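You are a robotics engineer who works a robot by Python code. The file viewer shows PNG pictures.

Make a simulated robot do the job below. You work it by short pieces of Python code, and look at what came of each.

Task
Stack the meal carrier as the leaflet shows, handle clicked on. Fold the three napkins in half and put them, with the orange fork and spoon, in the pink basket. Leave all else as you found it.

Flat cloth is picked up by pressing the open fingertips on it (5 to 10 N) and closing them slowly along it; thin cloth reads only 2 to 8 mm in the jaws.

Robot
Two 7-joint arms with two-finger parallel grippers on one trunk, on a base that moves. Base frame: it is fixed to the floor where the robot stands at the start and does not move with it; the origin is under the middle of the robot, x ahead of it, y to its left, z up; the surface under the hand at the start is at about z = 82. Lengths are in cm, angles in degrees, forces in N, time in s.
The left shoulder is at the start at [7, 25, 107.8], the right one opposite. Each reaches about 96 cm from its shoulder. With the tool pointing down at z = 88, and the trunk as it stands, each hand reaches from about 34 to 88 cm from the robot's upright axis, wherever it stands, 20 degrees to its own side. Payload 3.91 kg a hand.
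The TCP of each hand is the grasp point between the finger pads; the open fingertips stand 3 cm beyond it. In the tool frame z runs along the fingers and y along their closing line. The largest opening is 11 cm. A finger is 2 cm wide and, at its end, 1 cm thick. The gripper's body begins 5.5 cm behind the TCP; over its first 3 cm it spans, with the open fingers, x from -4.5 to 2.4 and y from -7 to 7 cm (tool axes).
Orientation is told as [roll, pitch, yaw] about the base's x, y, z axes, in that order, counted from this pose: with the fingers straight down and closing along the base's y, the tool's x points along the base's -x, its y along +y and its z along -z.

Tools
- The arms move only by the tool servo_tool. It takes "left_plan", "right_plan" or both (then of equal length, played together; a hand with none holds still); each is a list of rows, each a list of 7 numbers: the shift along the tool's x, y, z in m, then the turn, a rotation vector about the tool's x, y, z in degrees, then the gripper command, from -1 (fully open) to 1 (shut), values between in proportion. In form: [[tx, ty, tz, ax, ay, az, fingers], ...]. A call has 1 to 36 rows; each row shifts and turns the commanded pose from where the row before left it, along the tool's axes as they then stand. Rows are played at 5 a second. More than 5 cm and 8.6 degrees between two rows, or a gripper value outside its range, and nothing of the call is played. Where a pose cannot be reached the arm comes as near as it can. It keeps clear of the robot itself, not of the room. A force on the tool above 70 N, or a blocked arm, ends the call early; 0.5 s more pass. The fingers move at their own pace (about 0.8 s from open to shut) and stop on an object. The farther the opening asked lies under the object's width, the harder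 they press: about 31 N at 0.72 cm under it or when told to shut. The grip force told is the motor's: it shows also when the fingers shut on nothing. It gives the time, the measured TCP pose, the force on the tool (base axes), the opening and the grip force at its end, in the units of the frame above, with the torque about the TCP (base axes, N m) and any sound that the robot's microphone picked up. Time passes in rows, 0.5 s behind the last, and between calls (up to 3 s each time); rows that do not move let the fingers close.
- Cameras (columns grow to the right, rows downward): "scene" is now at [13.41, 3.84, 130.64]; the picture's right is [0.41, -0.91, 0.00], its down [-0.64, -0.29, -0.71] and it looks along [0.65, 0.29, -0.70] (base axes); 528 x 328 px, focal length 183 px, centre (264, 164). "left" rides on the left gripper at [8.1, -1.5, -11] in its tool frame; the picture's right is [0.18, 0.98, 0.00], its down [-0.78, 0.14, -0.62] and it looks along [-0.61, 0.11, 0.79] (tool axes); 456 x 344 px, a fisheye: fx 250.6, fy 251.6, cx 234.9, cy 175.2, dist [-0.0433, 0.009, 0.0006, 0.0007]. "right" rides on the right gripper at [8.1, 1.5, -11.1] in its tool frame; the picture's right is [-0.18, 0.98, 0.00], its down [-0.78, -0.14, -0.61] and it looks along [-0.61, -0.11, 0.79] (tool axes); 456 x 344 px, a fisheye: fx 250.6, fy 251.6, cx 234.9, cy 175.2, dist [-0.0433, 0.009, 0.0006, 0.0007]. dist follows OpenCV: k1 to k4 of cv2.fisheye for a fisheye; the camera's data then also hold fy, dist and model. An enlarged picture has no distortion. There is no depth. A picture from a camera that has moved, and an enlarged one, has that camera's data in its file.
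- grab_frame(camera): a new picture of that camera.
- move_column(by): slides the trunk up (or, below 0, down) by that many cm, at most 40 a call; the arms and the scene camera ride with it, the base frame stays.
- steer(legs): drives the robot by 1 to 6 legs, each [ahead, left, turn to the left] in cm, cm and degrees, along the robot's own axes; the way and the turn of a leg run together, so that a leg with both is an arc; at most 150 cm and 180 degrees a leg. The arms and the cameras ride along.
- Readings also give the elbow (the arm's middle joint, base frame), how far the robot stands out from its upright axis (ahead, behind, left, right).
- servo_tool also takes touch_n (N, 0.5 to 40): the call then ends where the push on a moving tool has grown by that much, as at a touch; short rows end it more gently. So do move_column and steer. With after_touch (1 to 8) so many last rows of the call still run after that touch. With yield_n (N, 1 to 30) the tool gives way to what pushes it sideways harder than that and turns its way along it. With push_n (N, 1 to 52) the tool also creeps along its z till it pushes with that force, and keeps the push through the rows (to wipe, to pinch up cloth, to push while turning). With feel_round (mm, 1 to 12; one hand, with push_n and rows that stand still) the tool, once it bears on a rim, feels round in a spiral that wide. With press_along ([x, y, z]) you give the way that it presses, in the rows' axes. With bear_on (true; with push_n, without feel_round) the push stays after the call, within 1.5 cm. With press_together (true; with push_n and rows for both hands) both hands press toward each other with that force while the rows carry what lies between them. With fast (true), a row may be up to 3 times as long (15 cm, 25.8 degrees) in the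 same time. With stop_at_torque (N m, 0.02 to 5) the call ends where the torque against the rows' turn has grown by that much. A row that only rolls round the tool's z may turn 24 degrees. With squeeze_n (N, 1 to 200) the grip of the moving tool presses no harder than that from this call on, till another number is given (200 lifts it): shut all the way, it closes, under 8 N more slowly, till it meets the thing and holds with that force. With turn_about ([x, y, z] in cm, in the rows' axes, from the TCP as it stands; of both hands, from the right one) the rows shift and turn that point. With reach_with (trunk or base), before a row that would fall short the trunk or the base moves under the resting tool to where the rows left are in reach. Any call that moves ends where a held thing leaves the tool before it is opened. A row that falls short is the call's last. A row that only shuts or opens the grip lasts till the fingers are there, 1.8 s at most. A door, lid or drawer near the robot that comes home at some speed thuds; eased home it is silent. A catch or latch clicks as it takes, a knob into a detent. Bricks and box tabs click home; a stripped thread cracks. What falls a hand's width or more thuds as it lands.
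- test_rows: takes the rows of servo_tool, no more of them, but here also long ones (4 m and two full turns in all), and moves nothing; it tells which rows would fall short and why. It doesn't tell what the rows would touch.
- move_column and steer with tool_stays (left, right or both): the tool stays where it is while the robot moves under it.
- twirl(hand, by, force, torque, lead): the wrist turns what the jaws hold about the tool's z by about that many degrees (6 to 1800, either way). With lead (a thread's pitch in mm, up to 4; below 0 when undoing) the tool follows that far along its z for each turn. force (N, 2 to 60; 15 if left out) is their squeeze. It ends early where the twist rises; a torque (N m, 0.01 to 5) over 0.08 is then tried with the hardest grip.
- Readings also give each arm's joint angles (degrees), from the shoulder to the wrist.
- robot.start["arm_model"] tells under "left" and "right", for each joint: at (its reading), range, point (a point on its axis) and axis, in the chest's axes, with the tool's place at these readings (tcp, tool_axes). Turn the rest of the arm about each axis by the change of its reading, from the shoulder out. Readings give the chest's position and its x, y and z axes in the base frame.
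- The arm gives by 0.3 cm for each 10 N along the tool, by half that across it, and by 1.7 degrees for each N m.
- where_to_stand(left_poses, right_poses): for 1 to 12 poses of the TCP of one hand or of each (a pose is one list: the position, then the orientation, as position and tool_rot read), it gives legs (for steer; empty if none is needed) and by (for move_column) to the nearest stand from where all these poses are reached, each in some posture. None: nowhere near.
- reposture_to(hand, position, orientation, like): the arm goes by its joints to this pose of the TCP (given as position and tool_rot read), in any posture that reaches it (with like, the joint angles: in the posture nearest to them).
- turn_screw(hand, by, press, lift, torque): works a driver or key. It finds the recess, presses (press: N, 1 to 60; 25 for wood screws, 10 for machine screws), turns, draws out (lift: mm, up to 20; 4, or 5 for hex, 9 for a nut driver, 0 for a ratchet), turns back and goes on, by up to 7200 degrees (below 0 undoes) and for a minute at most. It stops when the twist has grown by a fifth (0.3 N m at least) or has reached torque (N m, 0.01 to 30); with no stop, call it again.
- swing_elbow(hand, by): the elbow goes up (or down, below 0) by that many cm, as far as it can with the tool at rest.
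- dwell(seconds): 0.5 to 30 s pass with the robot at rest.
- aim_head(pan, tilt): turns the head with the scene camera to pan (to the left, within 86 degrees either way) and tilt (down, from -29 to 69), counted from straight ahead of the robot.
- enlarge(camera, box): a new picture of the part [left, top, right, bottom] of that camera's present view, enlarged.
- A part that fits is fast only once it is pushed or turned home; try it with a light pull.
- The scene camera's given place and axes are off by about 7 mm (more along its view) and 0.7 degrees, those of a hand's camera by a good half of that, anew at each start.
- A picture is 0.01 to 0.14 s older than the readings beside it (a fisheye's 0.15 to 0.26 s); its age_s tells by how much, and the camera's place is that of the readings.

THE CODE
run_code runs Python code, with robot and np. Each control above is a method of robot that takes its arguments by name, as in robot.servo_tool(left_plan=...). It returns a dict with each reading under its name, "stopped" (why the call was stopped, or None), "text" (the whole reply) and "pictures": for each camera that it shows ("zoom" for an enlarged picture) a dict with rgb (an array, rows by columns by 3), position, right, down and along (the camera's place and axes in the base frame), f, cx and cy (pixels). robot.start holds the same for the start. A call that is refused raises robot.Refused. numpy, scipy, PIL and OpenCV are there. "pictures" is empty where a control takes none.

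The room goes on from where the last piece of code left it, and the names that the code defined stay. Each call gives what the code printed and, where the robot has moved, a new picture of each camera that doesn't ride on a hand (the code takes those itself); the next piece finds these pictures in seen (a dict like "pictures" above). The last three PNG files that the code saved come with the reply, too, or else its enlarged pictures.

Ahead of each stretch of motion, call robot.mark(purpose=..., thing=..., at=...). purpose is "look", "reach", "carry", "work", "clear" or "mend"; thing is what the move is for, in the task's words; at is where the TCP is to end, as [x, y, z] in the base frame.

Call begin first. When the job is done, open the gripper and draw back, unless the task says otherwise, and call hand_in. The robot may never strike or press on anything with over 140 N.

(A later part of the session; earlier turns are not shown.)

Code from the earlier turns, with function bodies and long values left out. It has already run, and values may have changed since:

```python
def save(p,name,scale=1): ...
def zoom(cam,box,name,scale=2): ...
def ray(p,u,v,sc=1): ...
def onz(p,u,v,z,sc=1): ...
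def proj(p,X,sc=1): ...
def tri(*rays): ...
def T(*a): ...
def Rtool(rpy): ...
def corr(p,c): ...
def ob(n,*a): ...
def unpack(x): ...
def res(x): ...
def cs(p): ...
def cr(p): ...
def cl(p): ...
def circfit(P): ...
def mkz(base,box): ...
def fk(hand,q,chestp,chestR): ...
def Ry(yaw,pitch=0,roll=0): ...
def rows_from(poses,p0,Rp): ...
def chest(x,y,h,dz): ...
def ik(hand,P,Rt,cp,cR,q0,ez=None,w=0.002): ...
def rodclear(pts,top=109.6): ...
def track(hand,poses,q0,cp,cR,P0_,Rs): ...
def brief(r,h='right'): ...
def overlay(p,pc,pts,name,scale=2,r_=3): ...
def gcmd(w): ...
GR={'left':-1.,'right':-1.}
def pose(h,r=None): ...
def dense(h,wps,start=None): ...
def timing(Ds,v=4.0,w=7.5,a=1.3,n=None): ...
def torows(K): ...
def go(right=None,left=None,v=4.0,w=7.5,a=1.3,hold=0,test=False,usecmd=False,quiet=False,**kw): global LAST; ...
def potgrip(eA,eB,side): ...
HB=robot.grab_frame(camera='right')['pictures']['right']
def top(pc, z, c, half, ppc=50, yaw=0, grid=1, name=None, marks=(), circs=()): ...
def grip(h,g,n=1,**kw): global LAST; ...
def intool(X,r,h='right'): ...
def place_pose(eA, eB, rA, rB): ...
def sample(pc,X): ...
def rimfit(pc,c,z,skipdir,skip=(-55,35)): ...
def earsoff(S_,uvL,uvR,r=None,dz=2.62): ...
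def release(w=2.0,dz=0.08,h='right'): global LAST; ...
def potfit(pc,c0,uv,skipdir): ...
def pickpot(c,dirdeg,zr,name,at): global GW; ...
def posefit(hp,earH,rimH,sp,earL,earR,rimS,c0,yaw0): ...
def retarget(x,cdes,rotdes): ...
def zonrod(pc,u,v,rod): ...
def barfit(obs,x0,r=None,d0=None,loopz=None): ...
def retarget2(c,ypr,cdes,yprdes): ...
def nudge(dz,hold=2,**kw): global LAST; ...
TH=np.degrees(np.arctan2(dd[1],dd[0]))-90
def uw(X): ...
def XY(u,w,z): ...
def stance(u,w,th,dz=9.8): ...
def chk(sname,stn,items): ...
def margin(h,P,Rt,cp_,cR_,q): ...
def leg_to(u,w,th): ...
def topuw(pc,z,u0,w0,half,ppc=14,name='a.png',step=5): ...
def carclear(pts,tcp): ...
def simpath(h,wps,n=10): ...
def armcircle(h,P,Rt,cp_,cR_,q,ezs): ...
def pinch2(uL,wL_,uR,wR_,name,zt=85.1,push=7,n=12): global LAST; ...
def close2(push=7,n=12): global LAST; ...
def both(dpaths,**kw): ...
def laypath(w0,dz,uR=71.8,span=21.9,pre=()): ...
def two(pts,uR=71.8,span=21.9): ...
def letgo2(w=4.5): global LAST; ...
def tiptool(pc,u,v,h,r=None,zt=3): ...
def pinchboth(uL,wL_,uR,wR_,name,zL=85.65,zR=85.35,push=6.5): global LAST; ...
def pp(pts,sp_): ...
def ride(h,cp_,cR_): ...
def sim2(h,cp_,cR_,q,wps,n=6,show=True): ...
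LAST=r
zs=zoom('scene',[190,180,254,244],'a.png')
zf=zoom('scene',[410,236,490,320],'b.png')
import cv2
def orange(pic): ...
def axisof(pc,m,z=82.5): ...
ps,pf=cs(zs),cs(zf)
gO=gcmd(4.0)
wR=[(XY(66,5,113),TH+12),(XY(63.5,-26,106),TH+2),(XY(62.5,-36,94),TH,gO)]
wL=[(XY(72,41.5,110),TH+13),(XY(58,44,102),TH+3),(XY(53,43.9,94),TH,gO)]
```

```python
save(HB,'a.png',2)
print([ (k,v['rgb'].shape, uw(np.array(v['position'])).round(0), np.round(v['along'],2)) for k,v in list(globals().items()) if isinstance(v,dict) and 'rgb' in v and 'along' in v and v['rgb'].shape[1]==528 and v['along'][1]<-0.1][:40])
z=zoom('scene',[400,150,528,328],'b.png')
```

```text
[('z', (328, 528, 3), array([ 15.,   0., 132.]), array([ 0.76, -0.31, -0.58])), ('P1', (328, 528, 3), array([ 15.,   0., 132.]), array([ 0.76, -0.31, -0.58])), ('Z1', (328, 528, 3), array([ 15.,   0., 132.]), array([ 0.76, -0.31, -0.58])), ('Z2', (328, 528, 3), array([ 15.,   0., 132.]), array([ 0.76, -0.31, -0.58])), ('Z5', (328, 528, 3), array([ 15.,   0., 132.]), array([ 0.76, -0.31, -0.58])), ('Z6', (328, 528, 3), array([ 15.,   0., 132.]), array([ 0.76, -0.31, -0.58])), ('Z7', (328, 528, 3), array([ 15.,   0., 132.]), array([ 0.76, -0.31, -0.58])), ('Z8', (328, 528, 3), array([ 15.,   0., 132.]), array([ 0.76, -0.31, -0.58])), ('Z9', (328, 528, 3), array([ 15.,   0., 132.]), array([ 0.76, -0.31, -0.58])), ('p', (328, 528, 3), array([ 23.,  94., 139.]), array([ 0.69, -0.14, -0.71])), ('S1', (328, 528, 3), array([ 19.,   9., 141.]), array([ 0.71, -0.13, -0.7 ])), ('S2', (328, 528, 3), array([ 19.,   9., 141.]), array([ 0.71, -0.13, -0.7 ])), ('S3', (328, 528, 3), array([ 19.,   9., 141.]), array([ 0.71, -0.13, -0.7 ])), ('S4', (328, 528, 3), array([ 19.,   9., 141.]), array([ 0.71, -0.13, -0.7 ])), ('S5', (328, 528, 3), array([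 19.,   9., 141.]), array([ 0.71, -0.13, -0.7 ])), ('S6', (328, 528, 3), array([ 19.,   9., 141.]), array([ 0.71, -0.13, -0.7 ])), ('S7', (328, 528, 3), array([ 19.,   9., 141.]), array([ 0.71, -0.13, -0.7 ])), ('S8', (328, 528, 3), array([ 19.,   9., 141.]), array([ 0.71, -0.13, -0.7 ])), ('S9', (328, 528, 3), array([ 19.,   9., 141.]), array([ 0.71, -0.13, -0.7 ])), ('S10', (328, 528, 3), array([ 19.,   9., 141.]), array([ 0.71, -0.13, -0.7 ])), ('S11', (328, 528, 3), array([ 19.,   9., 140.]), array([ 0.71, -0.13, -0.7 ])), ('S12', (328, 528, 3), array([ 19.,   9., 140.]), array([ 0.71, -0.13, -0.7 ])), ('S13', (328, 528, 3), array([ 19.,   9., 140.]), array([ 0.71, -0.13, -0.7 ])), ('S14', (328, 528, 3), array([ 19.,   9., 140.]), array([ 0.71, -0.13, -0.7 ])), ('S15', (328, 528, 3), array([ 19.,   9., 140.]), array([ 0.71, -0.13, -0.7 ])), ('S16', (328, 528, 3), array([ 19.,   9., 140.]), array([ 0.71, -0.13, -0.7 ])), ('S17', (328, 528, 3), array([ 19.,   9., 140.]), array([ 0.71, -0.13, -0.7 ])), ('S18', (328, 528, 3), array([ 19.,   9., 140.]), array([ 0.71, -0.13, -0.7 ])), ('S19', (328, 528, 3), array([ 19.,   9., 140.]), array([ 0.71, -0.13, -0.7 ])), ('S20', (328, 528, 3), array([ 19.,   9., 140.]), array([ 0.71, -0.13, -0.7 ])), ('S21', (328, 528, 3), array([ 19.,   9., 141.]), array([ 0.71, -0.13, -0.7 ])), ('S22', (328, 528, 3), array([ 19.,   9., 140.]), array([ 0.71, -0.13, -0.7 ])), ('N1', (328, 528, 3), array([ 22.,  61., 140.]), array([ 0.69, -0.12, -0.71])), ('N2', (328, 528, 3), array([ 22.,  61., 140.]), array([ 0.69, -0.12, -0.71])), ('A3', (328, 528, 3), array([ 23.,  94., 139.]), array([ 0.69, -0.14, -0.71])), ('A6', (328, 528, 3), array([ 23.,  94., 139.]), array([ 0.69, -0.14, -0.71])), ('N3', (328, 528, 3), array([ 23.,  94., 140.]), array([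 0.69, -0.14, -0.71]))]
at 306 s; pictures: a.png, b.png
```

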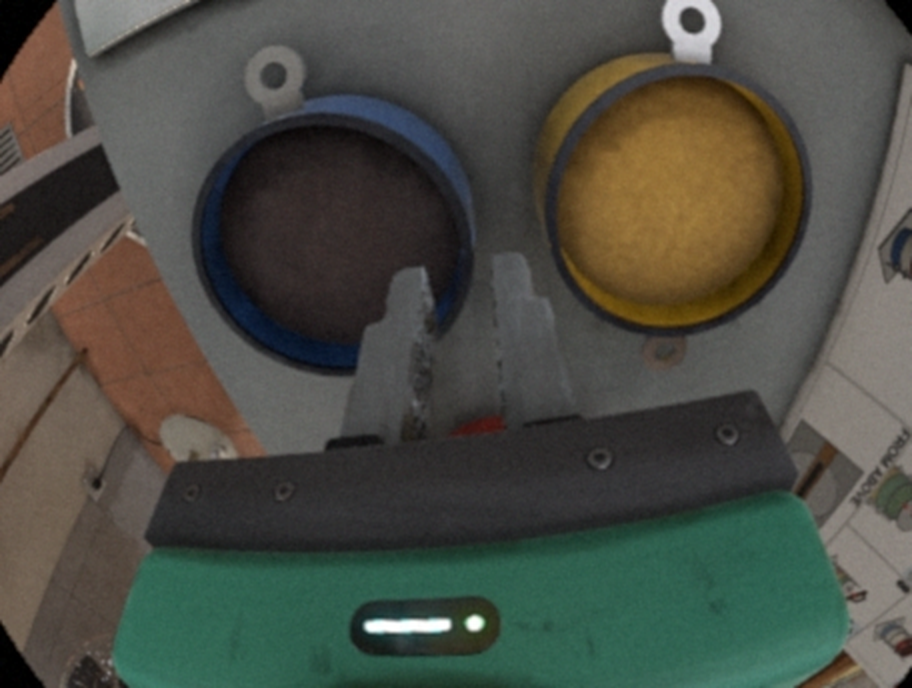

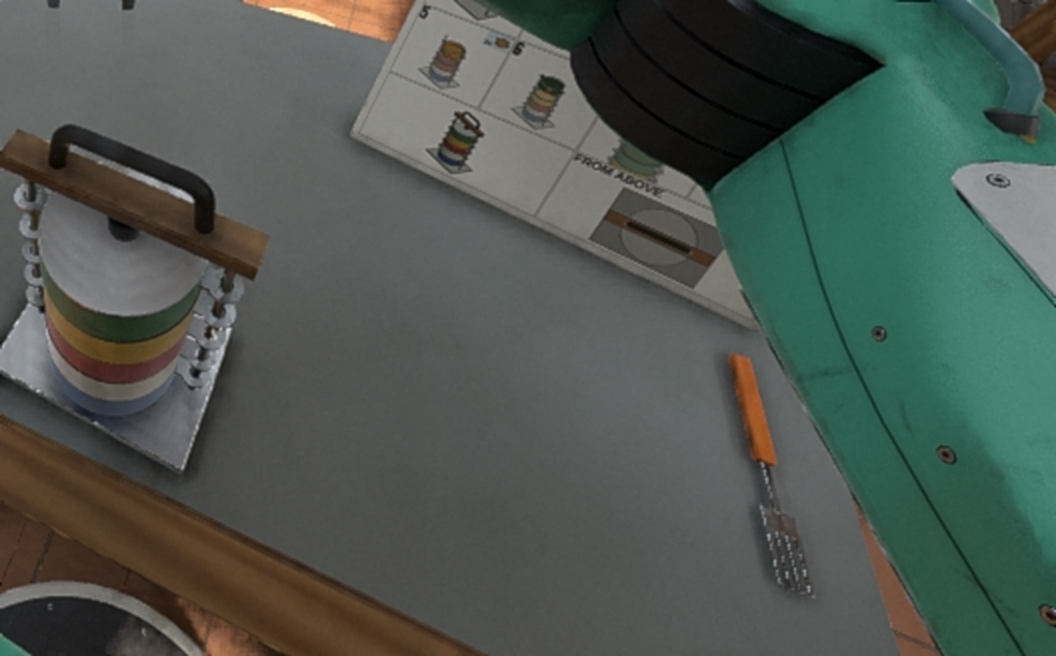

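```python
robot.mark(purpose='reach',thing='orange fork and spoon',at=[float(x) for x in XY(62.5,-36.2,85.1)])
wR=[(XY(66,5,113),TH+12),(XY(63.5,-26,106),TH+2),(XY(62.5,-36.2,93),TH,gO)]
wL=[(XY(72,41.5,110),TH+13),(XY(58,43.8,102),TH+3),(XY(52.7,43.7,93),TH,gO)]
r=go(right=wR,left=wL)
FR=robot.grab_frame(camera='right')['pictures']['right'];FL=robot.grab_frame(camera='left')['pictures']['left']
save(FL,'a.png',2);save(FR,'b.png',2)
```

```text
22 rows
t 311.3 stop None
left [61.85, 29.41, 92.99] [0.1, 0.0, -14.2] F [-0.7, -0.2, -0.4] M [0.03, -0.1, -0.01] w 3.92 0.1 q [83.8, 71.3, -110.6, 119.1, 74.3, -68.1, 53.8] el [46.9, 60.4, 126.41]
right [51.64, -50.48, 92.85] [0.0, 0.0, -14.4] F [-0.4, 0.1, 0.2] M [-0.02, -0.05, 0.0] w 3.97 0.1 q [73.9, 62.4, -92.8, 92.8, -98.7, 73.3, -150.4] el [16.62, -57.7, 123.01]
base [8.57, 7.15, -16.8] chest [8.81, 6.78, 128.68] ["left joints allow a turn about the tool's z of: [220.0, -120.0]", "right joints allow a turn about the tool's z of: [320.0, -20.0]"]
at 311 s; pictures: scene, a.png, b.png
```

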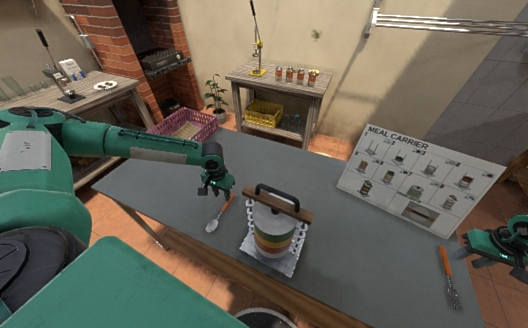

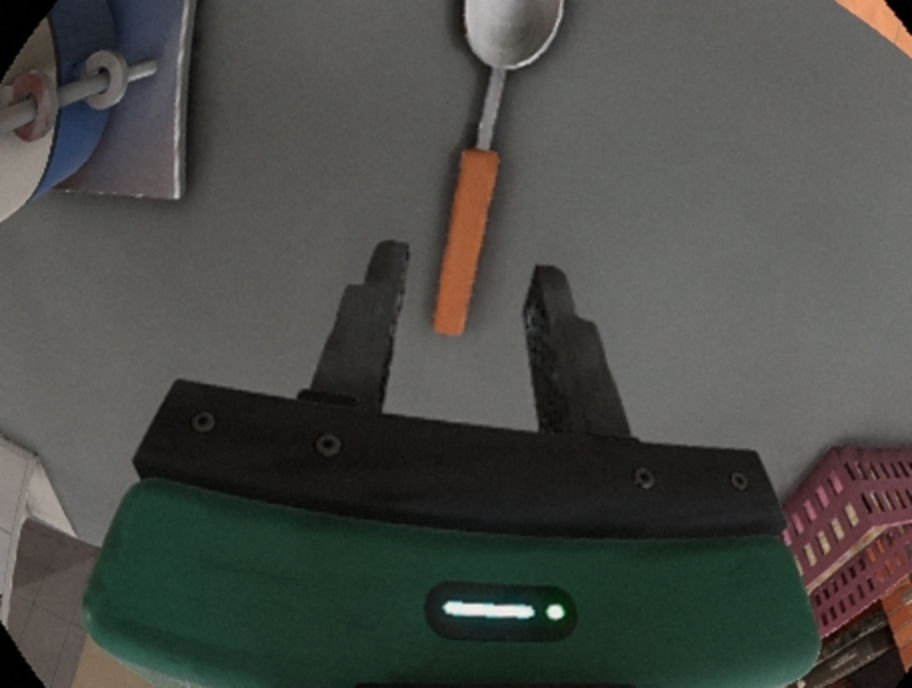

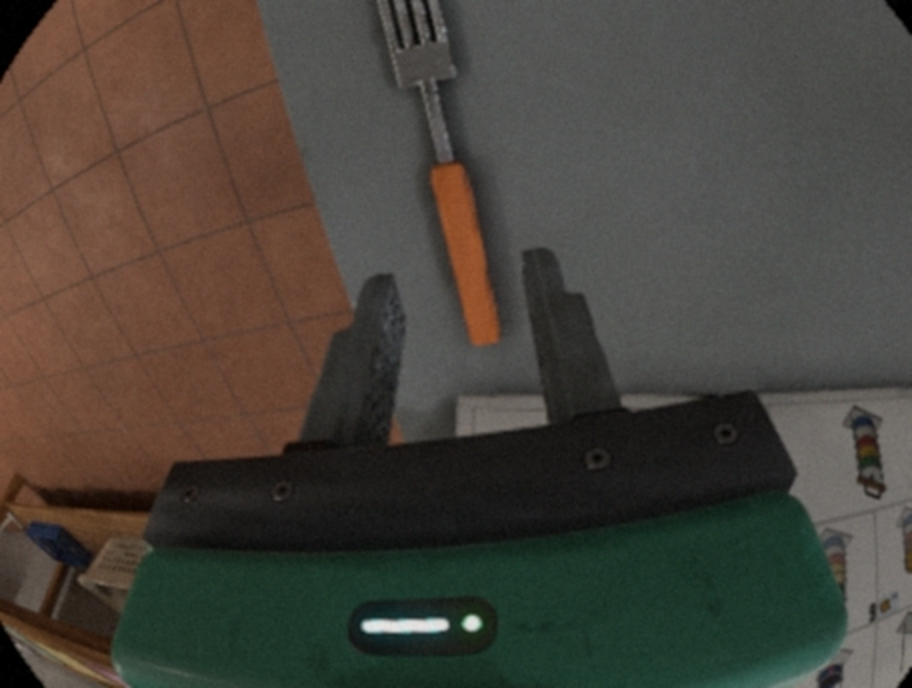

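```python
pl,pr=cl(FL),cr(FR)
print('spoon',[uw(onz(pl,u,v,82.7,2)).round(2) for u,v in[(448,333),(480,151),(463,151),(498,152)]])
print('fork',[uw(onz(pr,u,v,82.7,2)).round(2) for u,v in[(486,344),(448,165),(432,167),(464,164)]])
for a,b in(((ps,650,141),(pl,448,333)),((ps,527,324),(pl,480,151)),((pf,470,82),(pr,486,344)),((pf,524,309),(pr,448,165))):
    print(T(a,b))
print(uw(pose('left')[0]),uw(pose('right')[0]))
```

```text
spoon [array([60.22, 44.02, 82.7 ]), array([50.39, 43.8 , 82.7 ]), array([50.53, 43.08, 82.7 ]), array([50.29, 44.57, 82.7 ])]
fork [array([ 70.22, -36.54,  82.7 ]), array([ 60.43, -36.52,  82.7 ]), array([ 60.38, -37.21,  82.7 ]), array([ 60.52, -35.83,  82.7 ])]
(array([69.23, 27.78, 82.18]), [0.28, 0.28])
(array([59.73, 30.13, 81.92]), [0.13, 0.13])
(array([ 59.14, -52.73,  82.37]), [0.14, 0.14])
(array([ 49.57, -50.38,  82.14]), [0.16, 0.16])
[52.71 43.72 92.99] [ 62.47 -36.22  92.85]
at 311 s; pictures: none, as the robot has not moved
```

```python
robot.mark(purpose='reach',thing='orange fork and spoon',at=[float(x) for x in XY(62.4,-36.45,85.0)])
gN=gcmd(3.2)
r=go(right=[(XY(62.4,-36.45,86.0),TH,gN)],left=[(XY(52.4,43.8,86.2),TH+1,gN)],v=3,a=1.0,quiet=True)
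brief(r,'both')
def downtouch(h,g):
    global LAST
    rows=[[0,0,0.002,0,0,0,g]]*9+[[0,0,-0.0018,0,0,0,g]]
    LAST=robot.servo_tool(**{h+'_plan':rows},touch_n=2.5,after_touch=1);brief(LAST,h)
downtouch('right',gN)
robot.mark(purpose='reach',thing='orange spoon',at=[float(x) for x in XY(52.4,43.8,85.2)])
downtouch('left',gN)
FR2=robot.grab_frame(camera='right')['pictures']['right'];FL2=robot.grab_frame(camera='left')['pictures']['left']
save(FL2,'a.png',2);save(FR2,'b.png',2)
```

```text
t 313.0 stop None
left [61.48, 29.57, 86.2] [-0.3, 0.0, -13.3] F [-0.5, -0.3, 0.0] M [0.04, -0.07, 0.0] w 3.22 0.0 q [77.6, 67.8, -113.9, 114.0, 69.2, -60.0, 56.3] el [48.39, 58.9, 124.3]
right [51.51, -50.62, 86.02] [-0.1, 0.2, -13.9] F [0.1, 0.1, 0.2] M [-0.01, 0.01, 0.0] w 3.39 0.2 q [69.8, 59.1, -96.7, 87.4, -100.1, 65.7, -151.7] el [18.2, -56.9, 120.78]
base [8.57, 7.15, -16.8] chest [8.83, 6.78, 128.69] ["left joints allow a turn about the tool's z of: [230.0, -120.0]", "right joints allow a turn about the tool's z of: [320.0, -20.0]"]
t 316.1 stop None
right [51.58, -50.63, 85.11] [-0.1, 0.2, -13.9] F [0.0, 0.0, 0.2] M [-0.01, 0.0, 0.0] w 3.39 0.1 q [69.0, 58.5, -96.8, 86.4, -100.3, 64.9, -151.9] el [18.5, -56.81, 120.41]
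base [8.57, 7.15, -16.8] chest [8.82, 6.78, 128.69] ["right joints allow a turn about the tool's z of: [320.0, -20.0]", 'a touch in row 7; it went on from row 10']
t 318.6 stop None
left [61.56, 29.52, 85.35] [-0.3, 0.0, -13.3] F [-0.9, 0.1, -0.2] M [-0.03, -0.13, -0.01] w 3.22 0.1 q [76.5, 67.2, -113.8, 113.1, 68.6, -59.2, 56.4] el [48.6, 58.7, 123.89]
base [8.57, 7.15, -16.8] chest [8.83, 6.78, 128.69] ["left joints allow a turn about the tool's z of: [230.0, -120.0]", 'a touch in row 7; it went on from row 10']
at 319 s; pictures: scene, a.png, b.png
```

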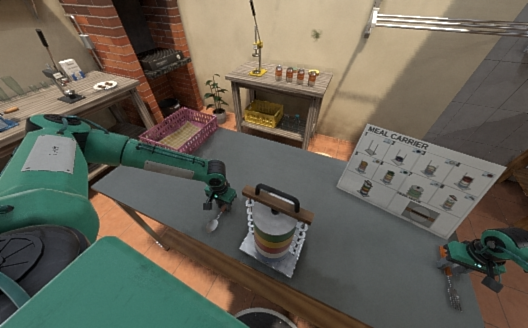

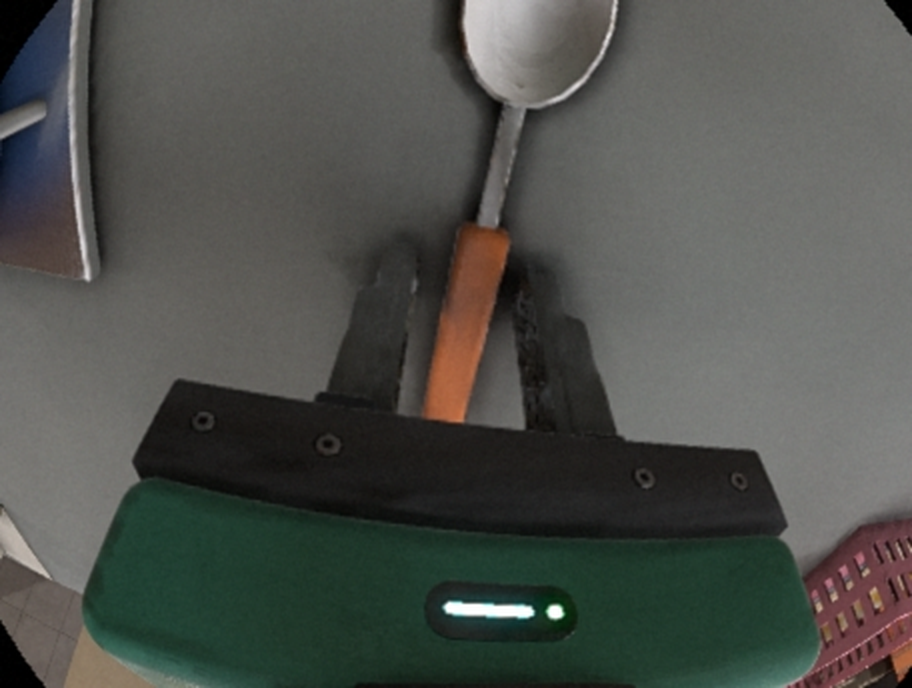

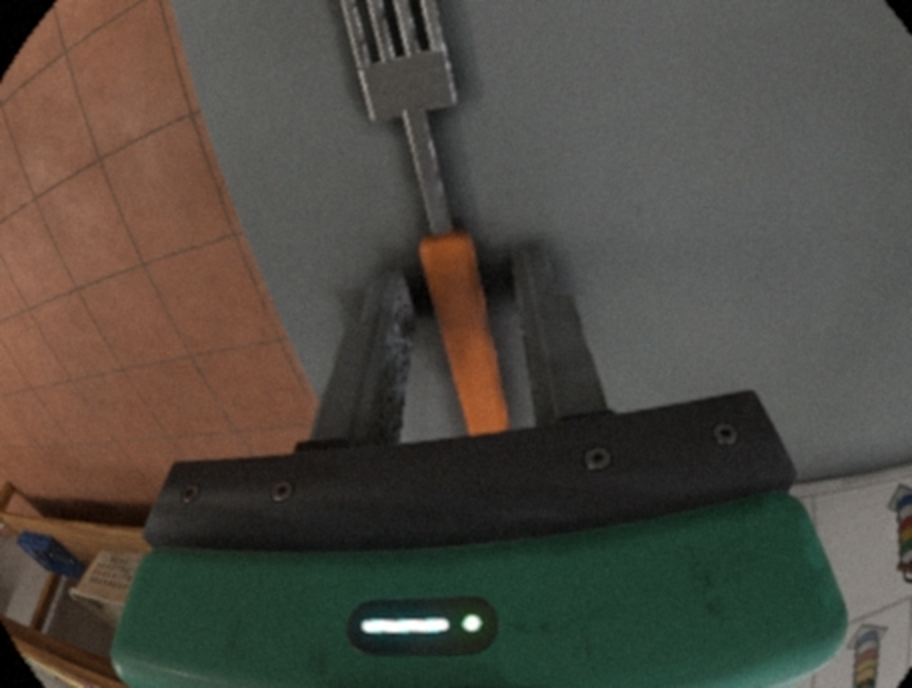

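```python
robot.mark(purpose='reach',thing='orange fork and spoon',at=[float(x) for x in pose('right')[0]])
rows=[[0,0,0,0,0,0,1.0]]*3
LAST=robot.servo_tool(left_plan=rows,right_plan=rows,squeeze_n=22);GR['left']=GR['right']=1.0;brief(LAST,'both')
assert 1.0<LAST['left_grip_width']<2.0 and 1.0<LAST['right_grip_width']<2.0
wR=[(XY(62.4,-36.2,91),TH),(XY(63.5,-28,105),TH-2),(XY(66,-14,112),TH-4.5)]
wL=[(XY(52.6,43.8,90),TH+1),(XY(58,42.5,99),TH-1),(XY(68,39,104),TH-4.5)]
robot.mark(purpose='carry',thing='orange fork and spoon',at=[float(x) for x in XY(83,82.6,85.5)])
r=go(right=wR,left=wL,v=3.5,a=1.0)
FR3=robot.grab_frame(camera='right')['pictures']['right'];FL3=robot.grab_frame(camera='left')['pictures']['left']
save(FL3,'a.png',2);save(FR3,'b.png',2)
```

```text
t 320.0 stop None
left [61.48, 29.59, 85.41] [-0.3, 0.2, -13.3] F [-0.5, -0.1, 0.0] M [0.0, -0.07, -0.01] w 1.5 20.0 q [76.5, 67.2, -113.8, 113.2, 68.8, -59.4, 56.3] el [48.6, 58.7, 123.89]
right [51.62, -50.62, 85.14] [-0.1, 0.4, -13.9] F [0.1, 0.3, 0.3] M [-0.03, 0.0, 0.01] w 1.5 20.8 q [69.0, 58.4, -96.7, 86.2, -100.1, 65.2, -152.1] el [18.6, -56.71, 120.4]
base [8.57, 7.15, -16.8] chest [8.83, 6.78, 128.69] ["left joints allow a turn about the tool's z of: [230.0, -120.0]", "right joints allow a turn about the tool's z of: [320.0, -20.0]"]
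15 rows
t 321.5 stop stopped in row 5 (left hand): the held thing left the tool; the commanded pose is now the measured one
left [62.43, 29.12, 92.57] [-0.1, -0.2, -13.4] F [-0.4, -0.2, 0.0] M [0.01, -0.05, -0.02] w 0.0 24.7 q [82.2, 70.7, -109.1, 118.0, 74.2, -67.8, 54.2] el [47.2, 60.1, 125.99]
right [51.9, -49.43, 95.34] [0.2, 0.1, -14.5] F [-0.1, 0.1, -0.4] M [-0.02, -0.01, -0.01] w 1.5 20.1 q [76.3, 62.7, -92.7, 95.1, -97.6, 75.7, -148.8] el [16.7, -57.8, 123.87]
base [8.57, 7.15, -16.8] chest [8.85, 6.77, 128.68] ["left joints allow a turn about the tool's z of: [230.0, -120.0]", "right joints allow a turn about the tool's z of: [320.0, -20.0]", 'stopped in row 5 (left hand): the held thing left the tool; the commanded pose is now the measured one']
at 322 s; pictures: scene, a.png, b.png
```

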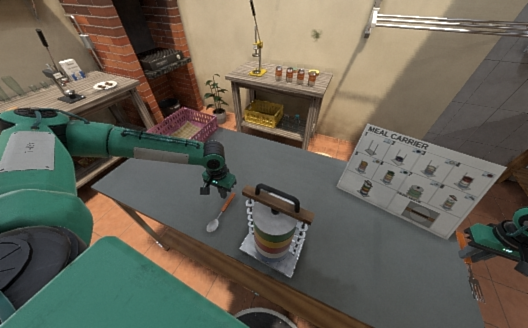

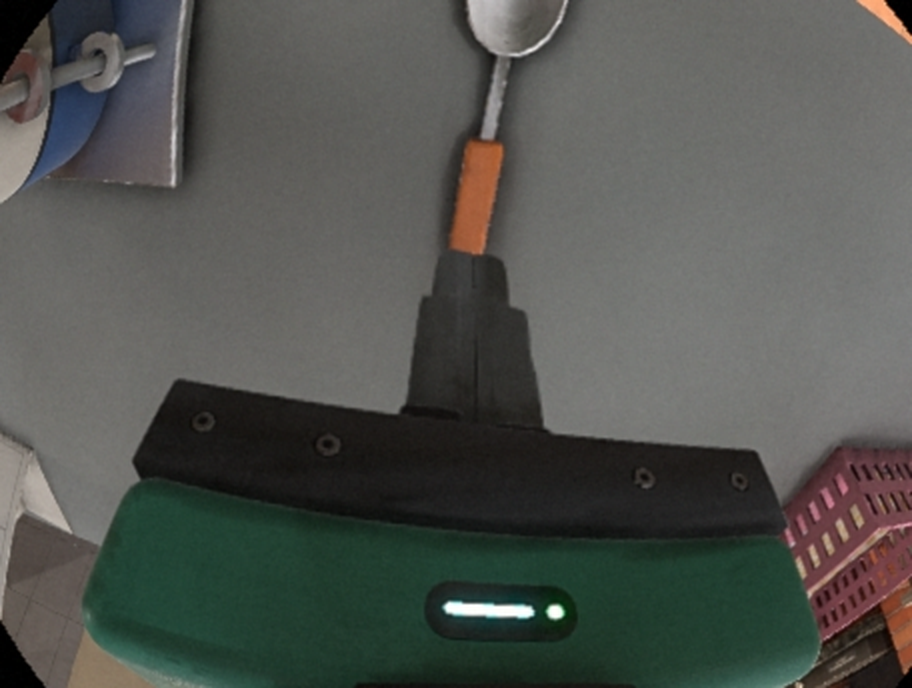

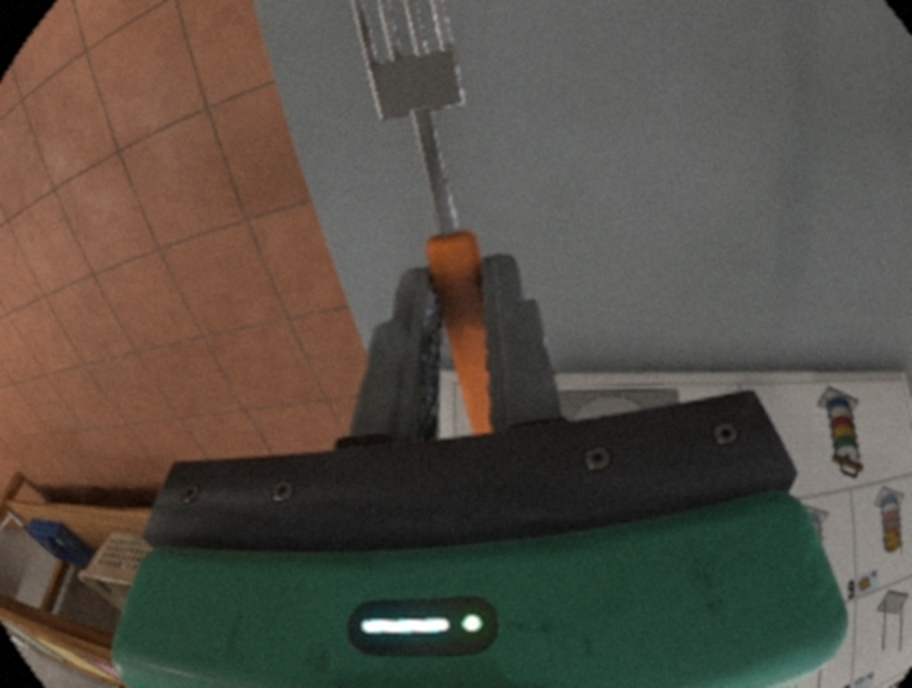

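```python
z1=zoom('scene',[196,178,252,238],'a.png')
z2=zoom('scene',[445,235,500,310],'b.png')
z3=zoom('right',[170,70,290,220],'c.png')
pl3=cl(FL3)
print([uw(onz(pl3,u,v,82.45,2)).round(2) for u,v in[(486,141),(468,141),(503,143),(468,250)]])
print([uw(onz(pl,u,v,82.45,2)).round(2) for u,v in[(480,151),(448,333)]])
pl2=cl(FL2);print(uw(T((pl,480,151),(pl2,485,227))[0]),T((pl,480,151),(pl2,485,227))[1])
pr2=cr(FR2);print(uw(T((pr,448,165),(pr2,447,236))[0]),T((pr,448,165),(pr2,447,236))[1])
```

```text
[array([50.51, 43.76, 82.45]), array([50.67, 43.01, 82.45]), array([50.45, 44.48, 82.45]), array([55.85, 44.04, 82.45])]
[array([50.46, 43.82, 82.45]), array([60.4 , 44.04, 82.45])]
[50.56 43.87 82.05] [0.03, 0.03]
[ 60.7  -36.58  81.79] [0.03, 0.03]
at 322 s; pictures: a.png, b.png, c.png
```

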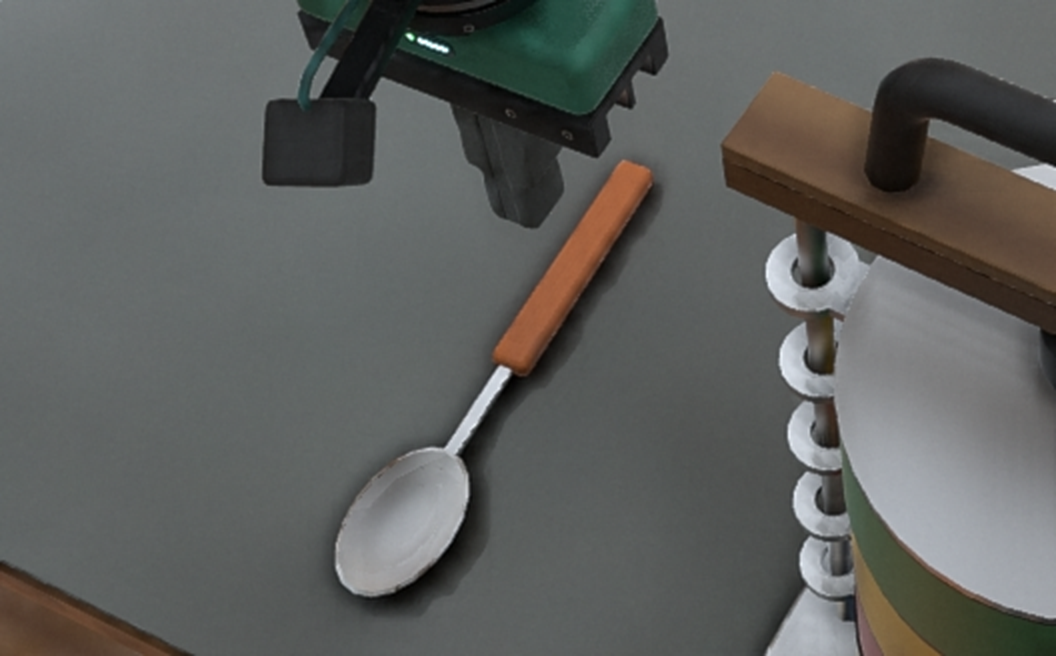

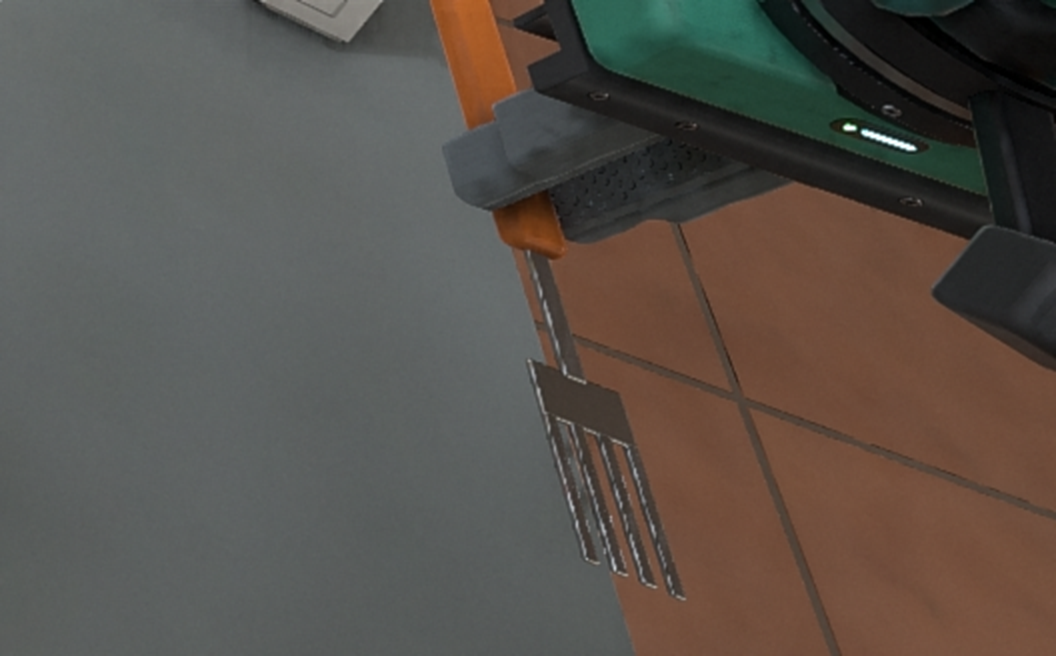

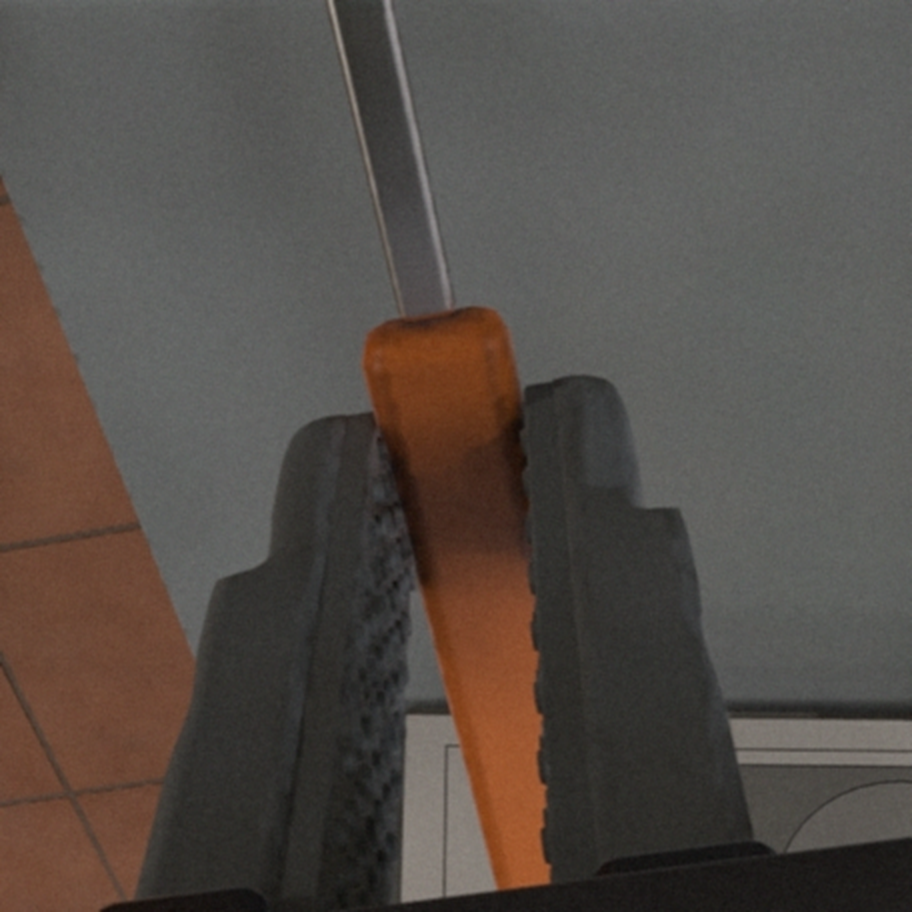

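```python
robot.mark(purpose='mend',thing='orange spoon',at=[float(x) for x in XY(52.0,43.85,85.1)])
GR['left']=gcmd(2.0)
r=go(left=[(XY(52.2,43.85,89),TH+1,gN),(XY(52.0,43.85,85.6),TH+1,gN)],v=2.5,a=0.8)
LAST=robot.servo_tool(left_plan=[[0,0,0,0,0,0,gN]]*5,push_n=4);brief(LAST,'left')
FL4=robot.grab_frame(camera='left')['pictures']['left'];save(FL4,'a.png',2)
z4=zoom('scene',[196,190,240,230],'b.png')
```

```text
6 rows
t 323.1 stop None
left [61.14, 29.69, 85.62] [-0.1, 0.0, -13.4] F [-0.5, 0.1, -0.4] M [-0.02, -0.06, -0.01] w 3.2 0.1 q [74.3, 68.1, -111.1, 114.1, 67.8, -60.5, 56.4] el [47.99, 59.11, 123.5]
base [8.57, 7.15, -16.8] chest [8.83, 6.77, 128.69] ["left joints allow a turn about the tool's z of: [230.0, -120.0]"]
t 324.4 stop None
left [61.14, 29.72, 85.17] [0.1, -0.1, -13.4] F [-0.7, 1.5, 4.6] M [0.11, -0.14, 0.01] w 3.22 0.8 q [73.8, 67.7, -111.2, 113.6, 67.2, -60.2, 56.6] el [48.09, 59.01, 123.29]
base [8.57, 7.15, -16.8] chest [8.76, 6.77, 128.7] ["left joints allow a turn about the tool's z of: [230.0, -120.0]"]
at 324 s; pictures: scene, a.png, b.png
```

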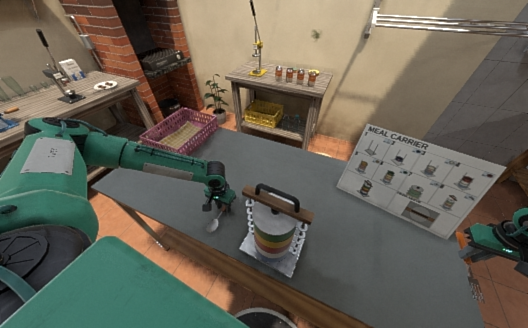

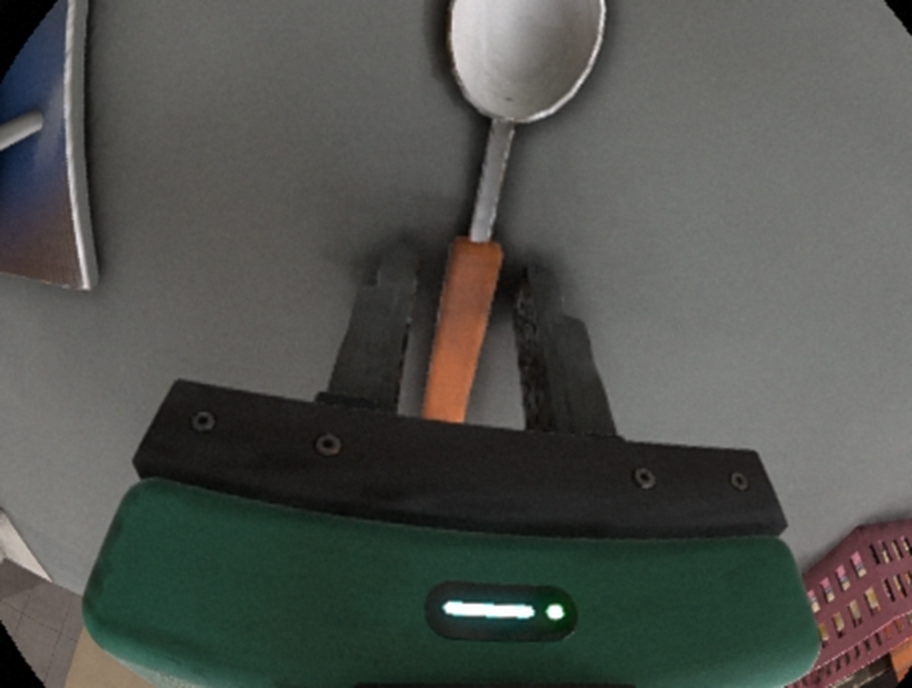

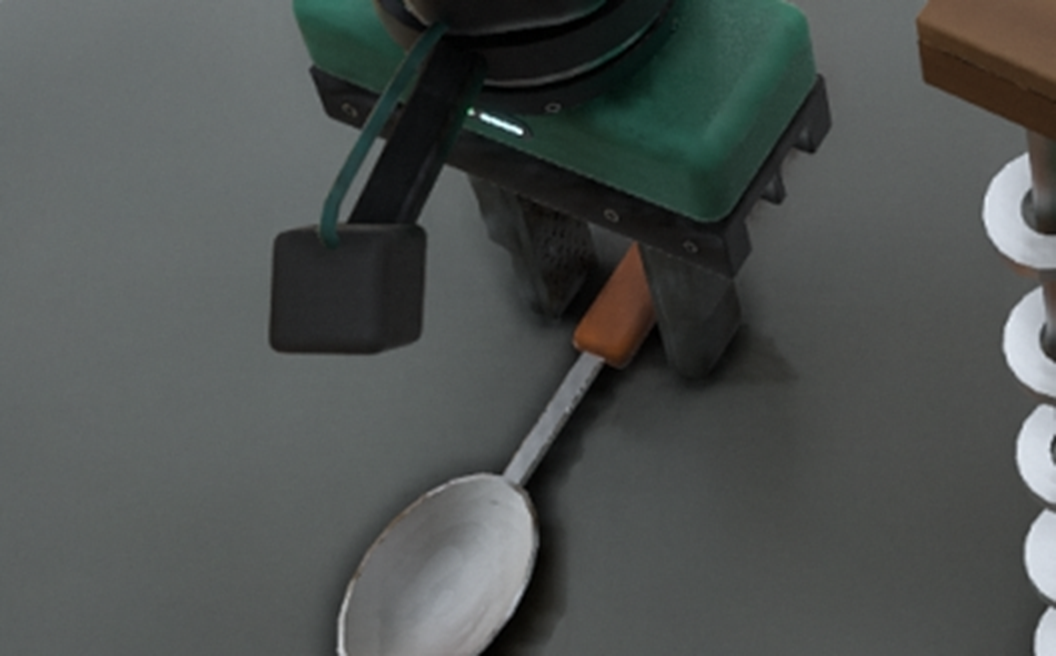

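```python
gs=[gcmd(x) for x in (2.7,2.2,1.7,1.2,0.6,0,0)]
LAST=robot.servo_tool(left_plan=[[0,0,0,0,0,0,g] for g in gs],push_n=4,squeeze_n=22);GR['left']=1.0;brief(LAST,'left')
assert 1.0<LAST['left_grip_width']<2.0
FL5=robot.grab_frame(camera='left')['pictures']['left']
robot.mark(purpose='carry',thing='orange spoon',at=[float(x) for x in XY(83,92,87)])
r=go(left=[(XY(52.0,43.85,88.5),TH+1)],v=1.5,a=0.5)
FL6=robot.grab_frame(camera='left')['pictures']['left'];save(FL6,'a.png',2)
z5=zoom('right',[170,70,290,220],'b.png')
z6=zoom('left',[175,70,295,220],'c.png')
print(cv2.phaseCorrelate(z3['rgb'][0:190,150:280,0].astype(np.float32),z5['rgb'][0:190,150:280,0].astype(np.float32)),LAST['right_grip_width'])
```

```text
t 326.1 stop None
left [61.13, 29.69, 85.18] [0.1, -0.2, -13.5] F [0.6, -1.0, 3.7] M [-0.02, -0.07, -0.03] w 1.5 18.1 q [73.7, 67.7, -111.0, 113.7, 67.0, -60.2, 56.7] el [48.09, 59.01, 123.29]
base [8.57, 7.15, -16.8] chest [8.79, 6.75, 128.69] ["left joints allow a turn about the tool's z of: [230.0, -120.0]"]
6 rows
t 327.7 stop None
left [61.29, 29.74, 88.33] [0.0, 0.4, -13.0] F [-0.8, -0.2, -0.3] M [0.02, -0.11, -0.01] w 1.5 18.4 q [76.2, 69.7, -109.1, 116.1, 70.3, -64.1, 55.5] el [47.29, 59.8, 124.4]
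base [8.57, 7.15, -16.8] chest [8.83, 6.78, 128.68] ["left joints allow a turn about the tool's z of: [230.0, -120.0]"]
((0.4185368021107223, 0.0026942561635934226), 0.8459512445661757) 1.5
at 328 s; pictures: scene, a.png, b.png, c.png
```

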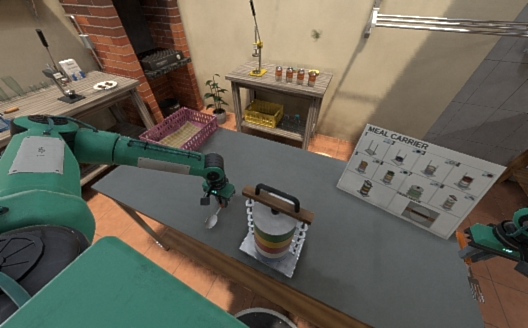

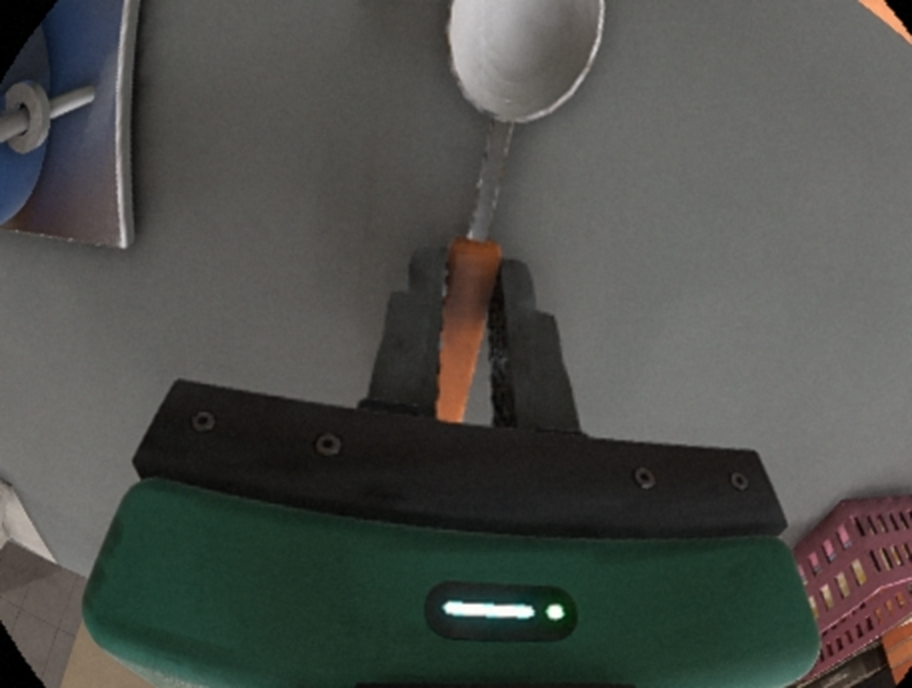

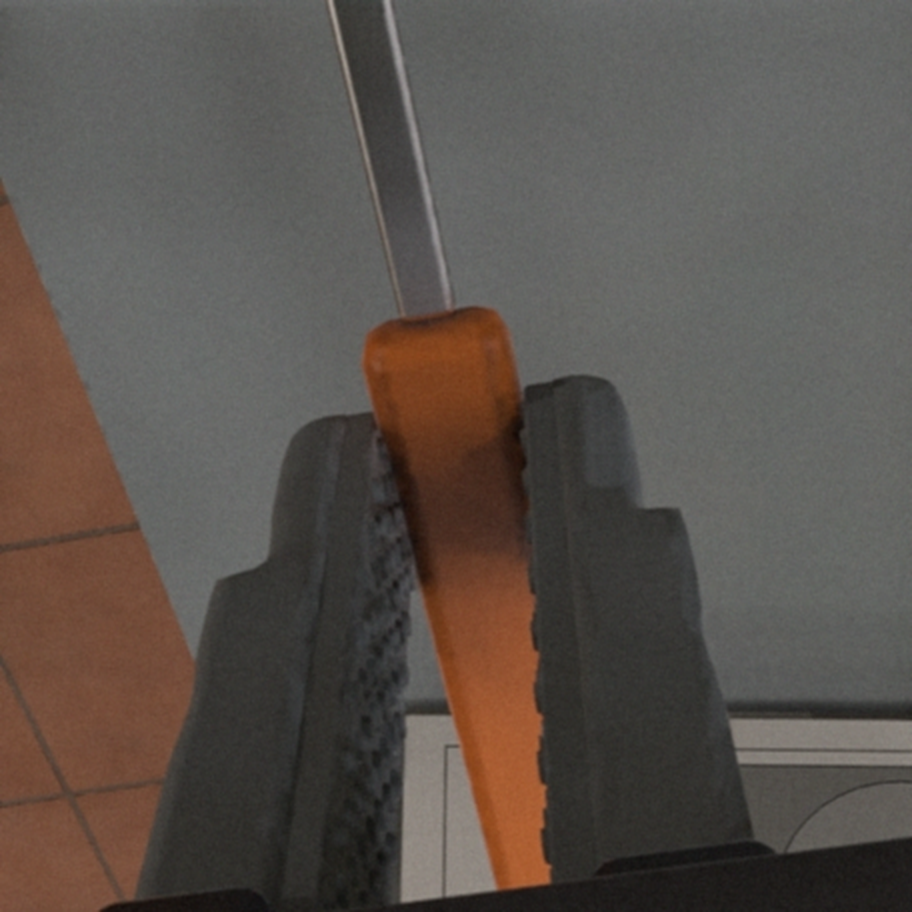

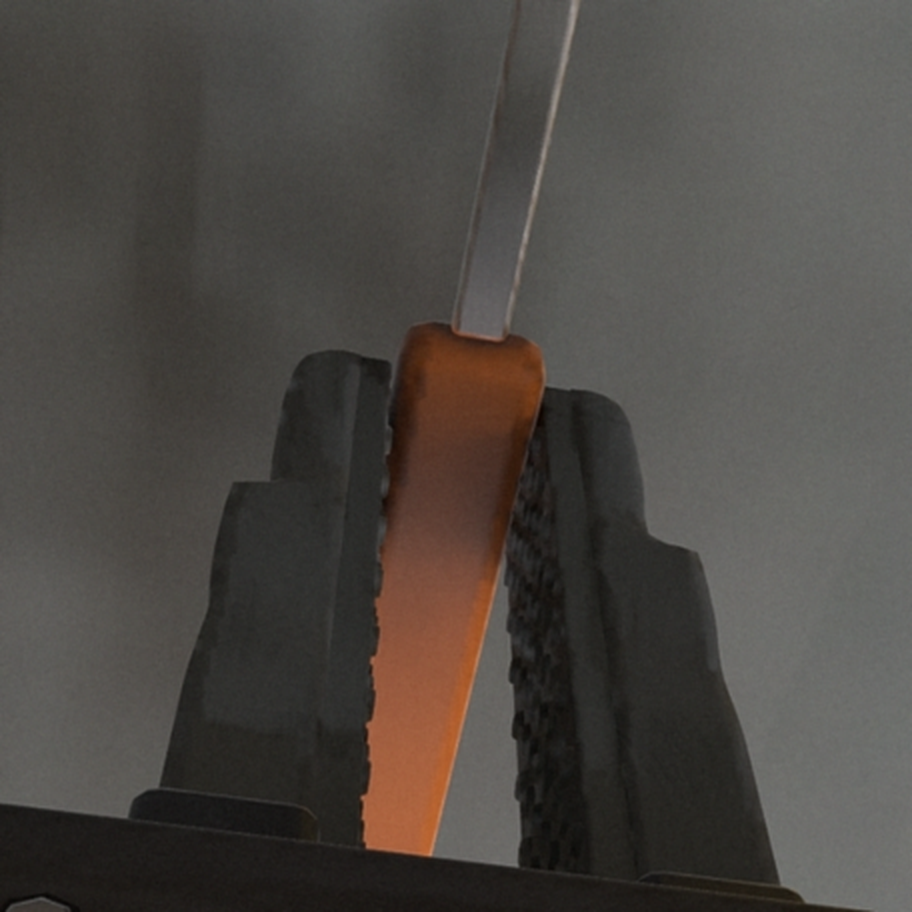

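```python
wR=[(XY(63.8,-27,105),TH-2),(XY(66,-14,112),TH-4.5)]
wL=[(XY(57,43,98),TH-1),(XY(68,39,104),TH-4.5)]
robot.mark(purpose='carry',thing='orange fork and spoon',at=[float(x) for x in XY(83,82.6,85.5)])
r=go(right=wR,left=wL,v=3.0,a=0.7)
assert r and not r['stopped'] and r['right_grip_width']>1.3 and r['left_grip_width']>1.3
z7=zoom('right',[170,70,290,220],'b.png');z8=zoom('left',[175,70,295,220],'c.png')
print(uw(np.array(r['right_elbow'])),uw(np.array(r['left_elbow'])),leg_to(7.2,87,2))
# side table at the left: where its near corner stands
sc_=cs(robot.grab_frame(camera='scene')['pictures']['scene'])
for px in [(128,80),(0,135),(60,112)]:print(uw(onz(sc_,*px,85,1)).round(0))
```

```text
14 rows
t 331.0 stop None
left [75.4, 21.18, 104.06] [-0.1, -0.1, -18.6] F [-0.9, 0.0, -0.5] M [0.0, -0.12, -0.01] w 1.5 18.5 q [90.2, 55.1, -98.3, 98.5, 88.7, -81.7, 41.6] el [54.91, 52.09, 128.6]
right [60.53, -29.81, 112.07] [0.1, -0.1, -18.6] F [0.0, -0.2, -0.2] M [0.03, 0.0, 0.0] w 1.5 20.7 q [90.0, 41.7, -86.1, 98.9, -89.7, 93.5, -121.0] el [30.5, -52.08, 128.89]
base [8.57, 7.15, -16.8] chest [8.97, 6.81, 128.72] ["left joints allow a turn about the tool's z of: [210.0, -130.0]", "right joints allow a turn about the tool's z of: [290.0, -50.0]"]
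[ 42.38 -42.97 128.89] [ 40.4  64.  128.6] [0.2753062467776709, 77.98382967901107, 4.555084167403752]
[128. 193.  85.]
[ 39. 189.  85.]
[ 69. 186.  85.]
at 331 s; pictures: scene, b.png, c.png
```

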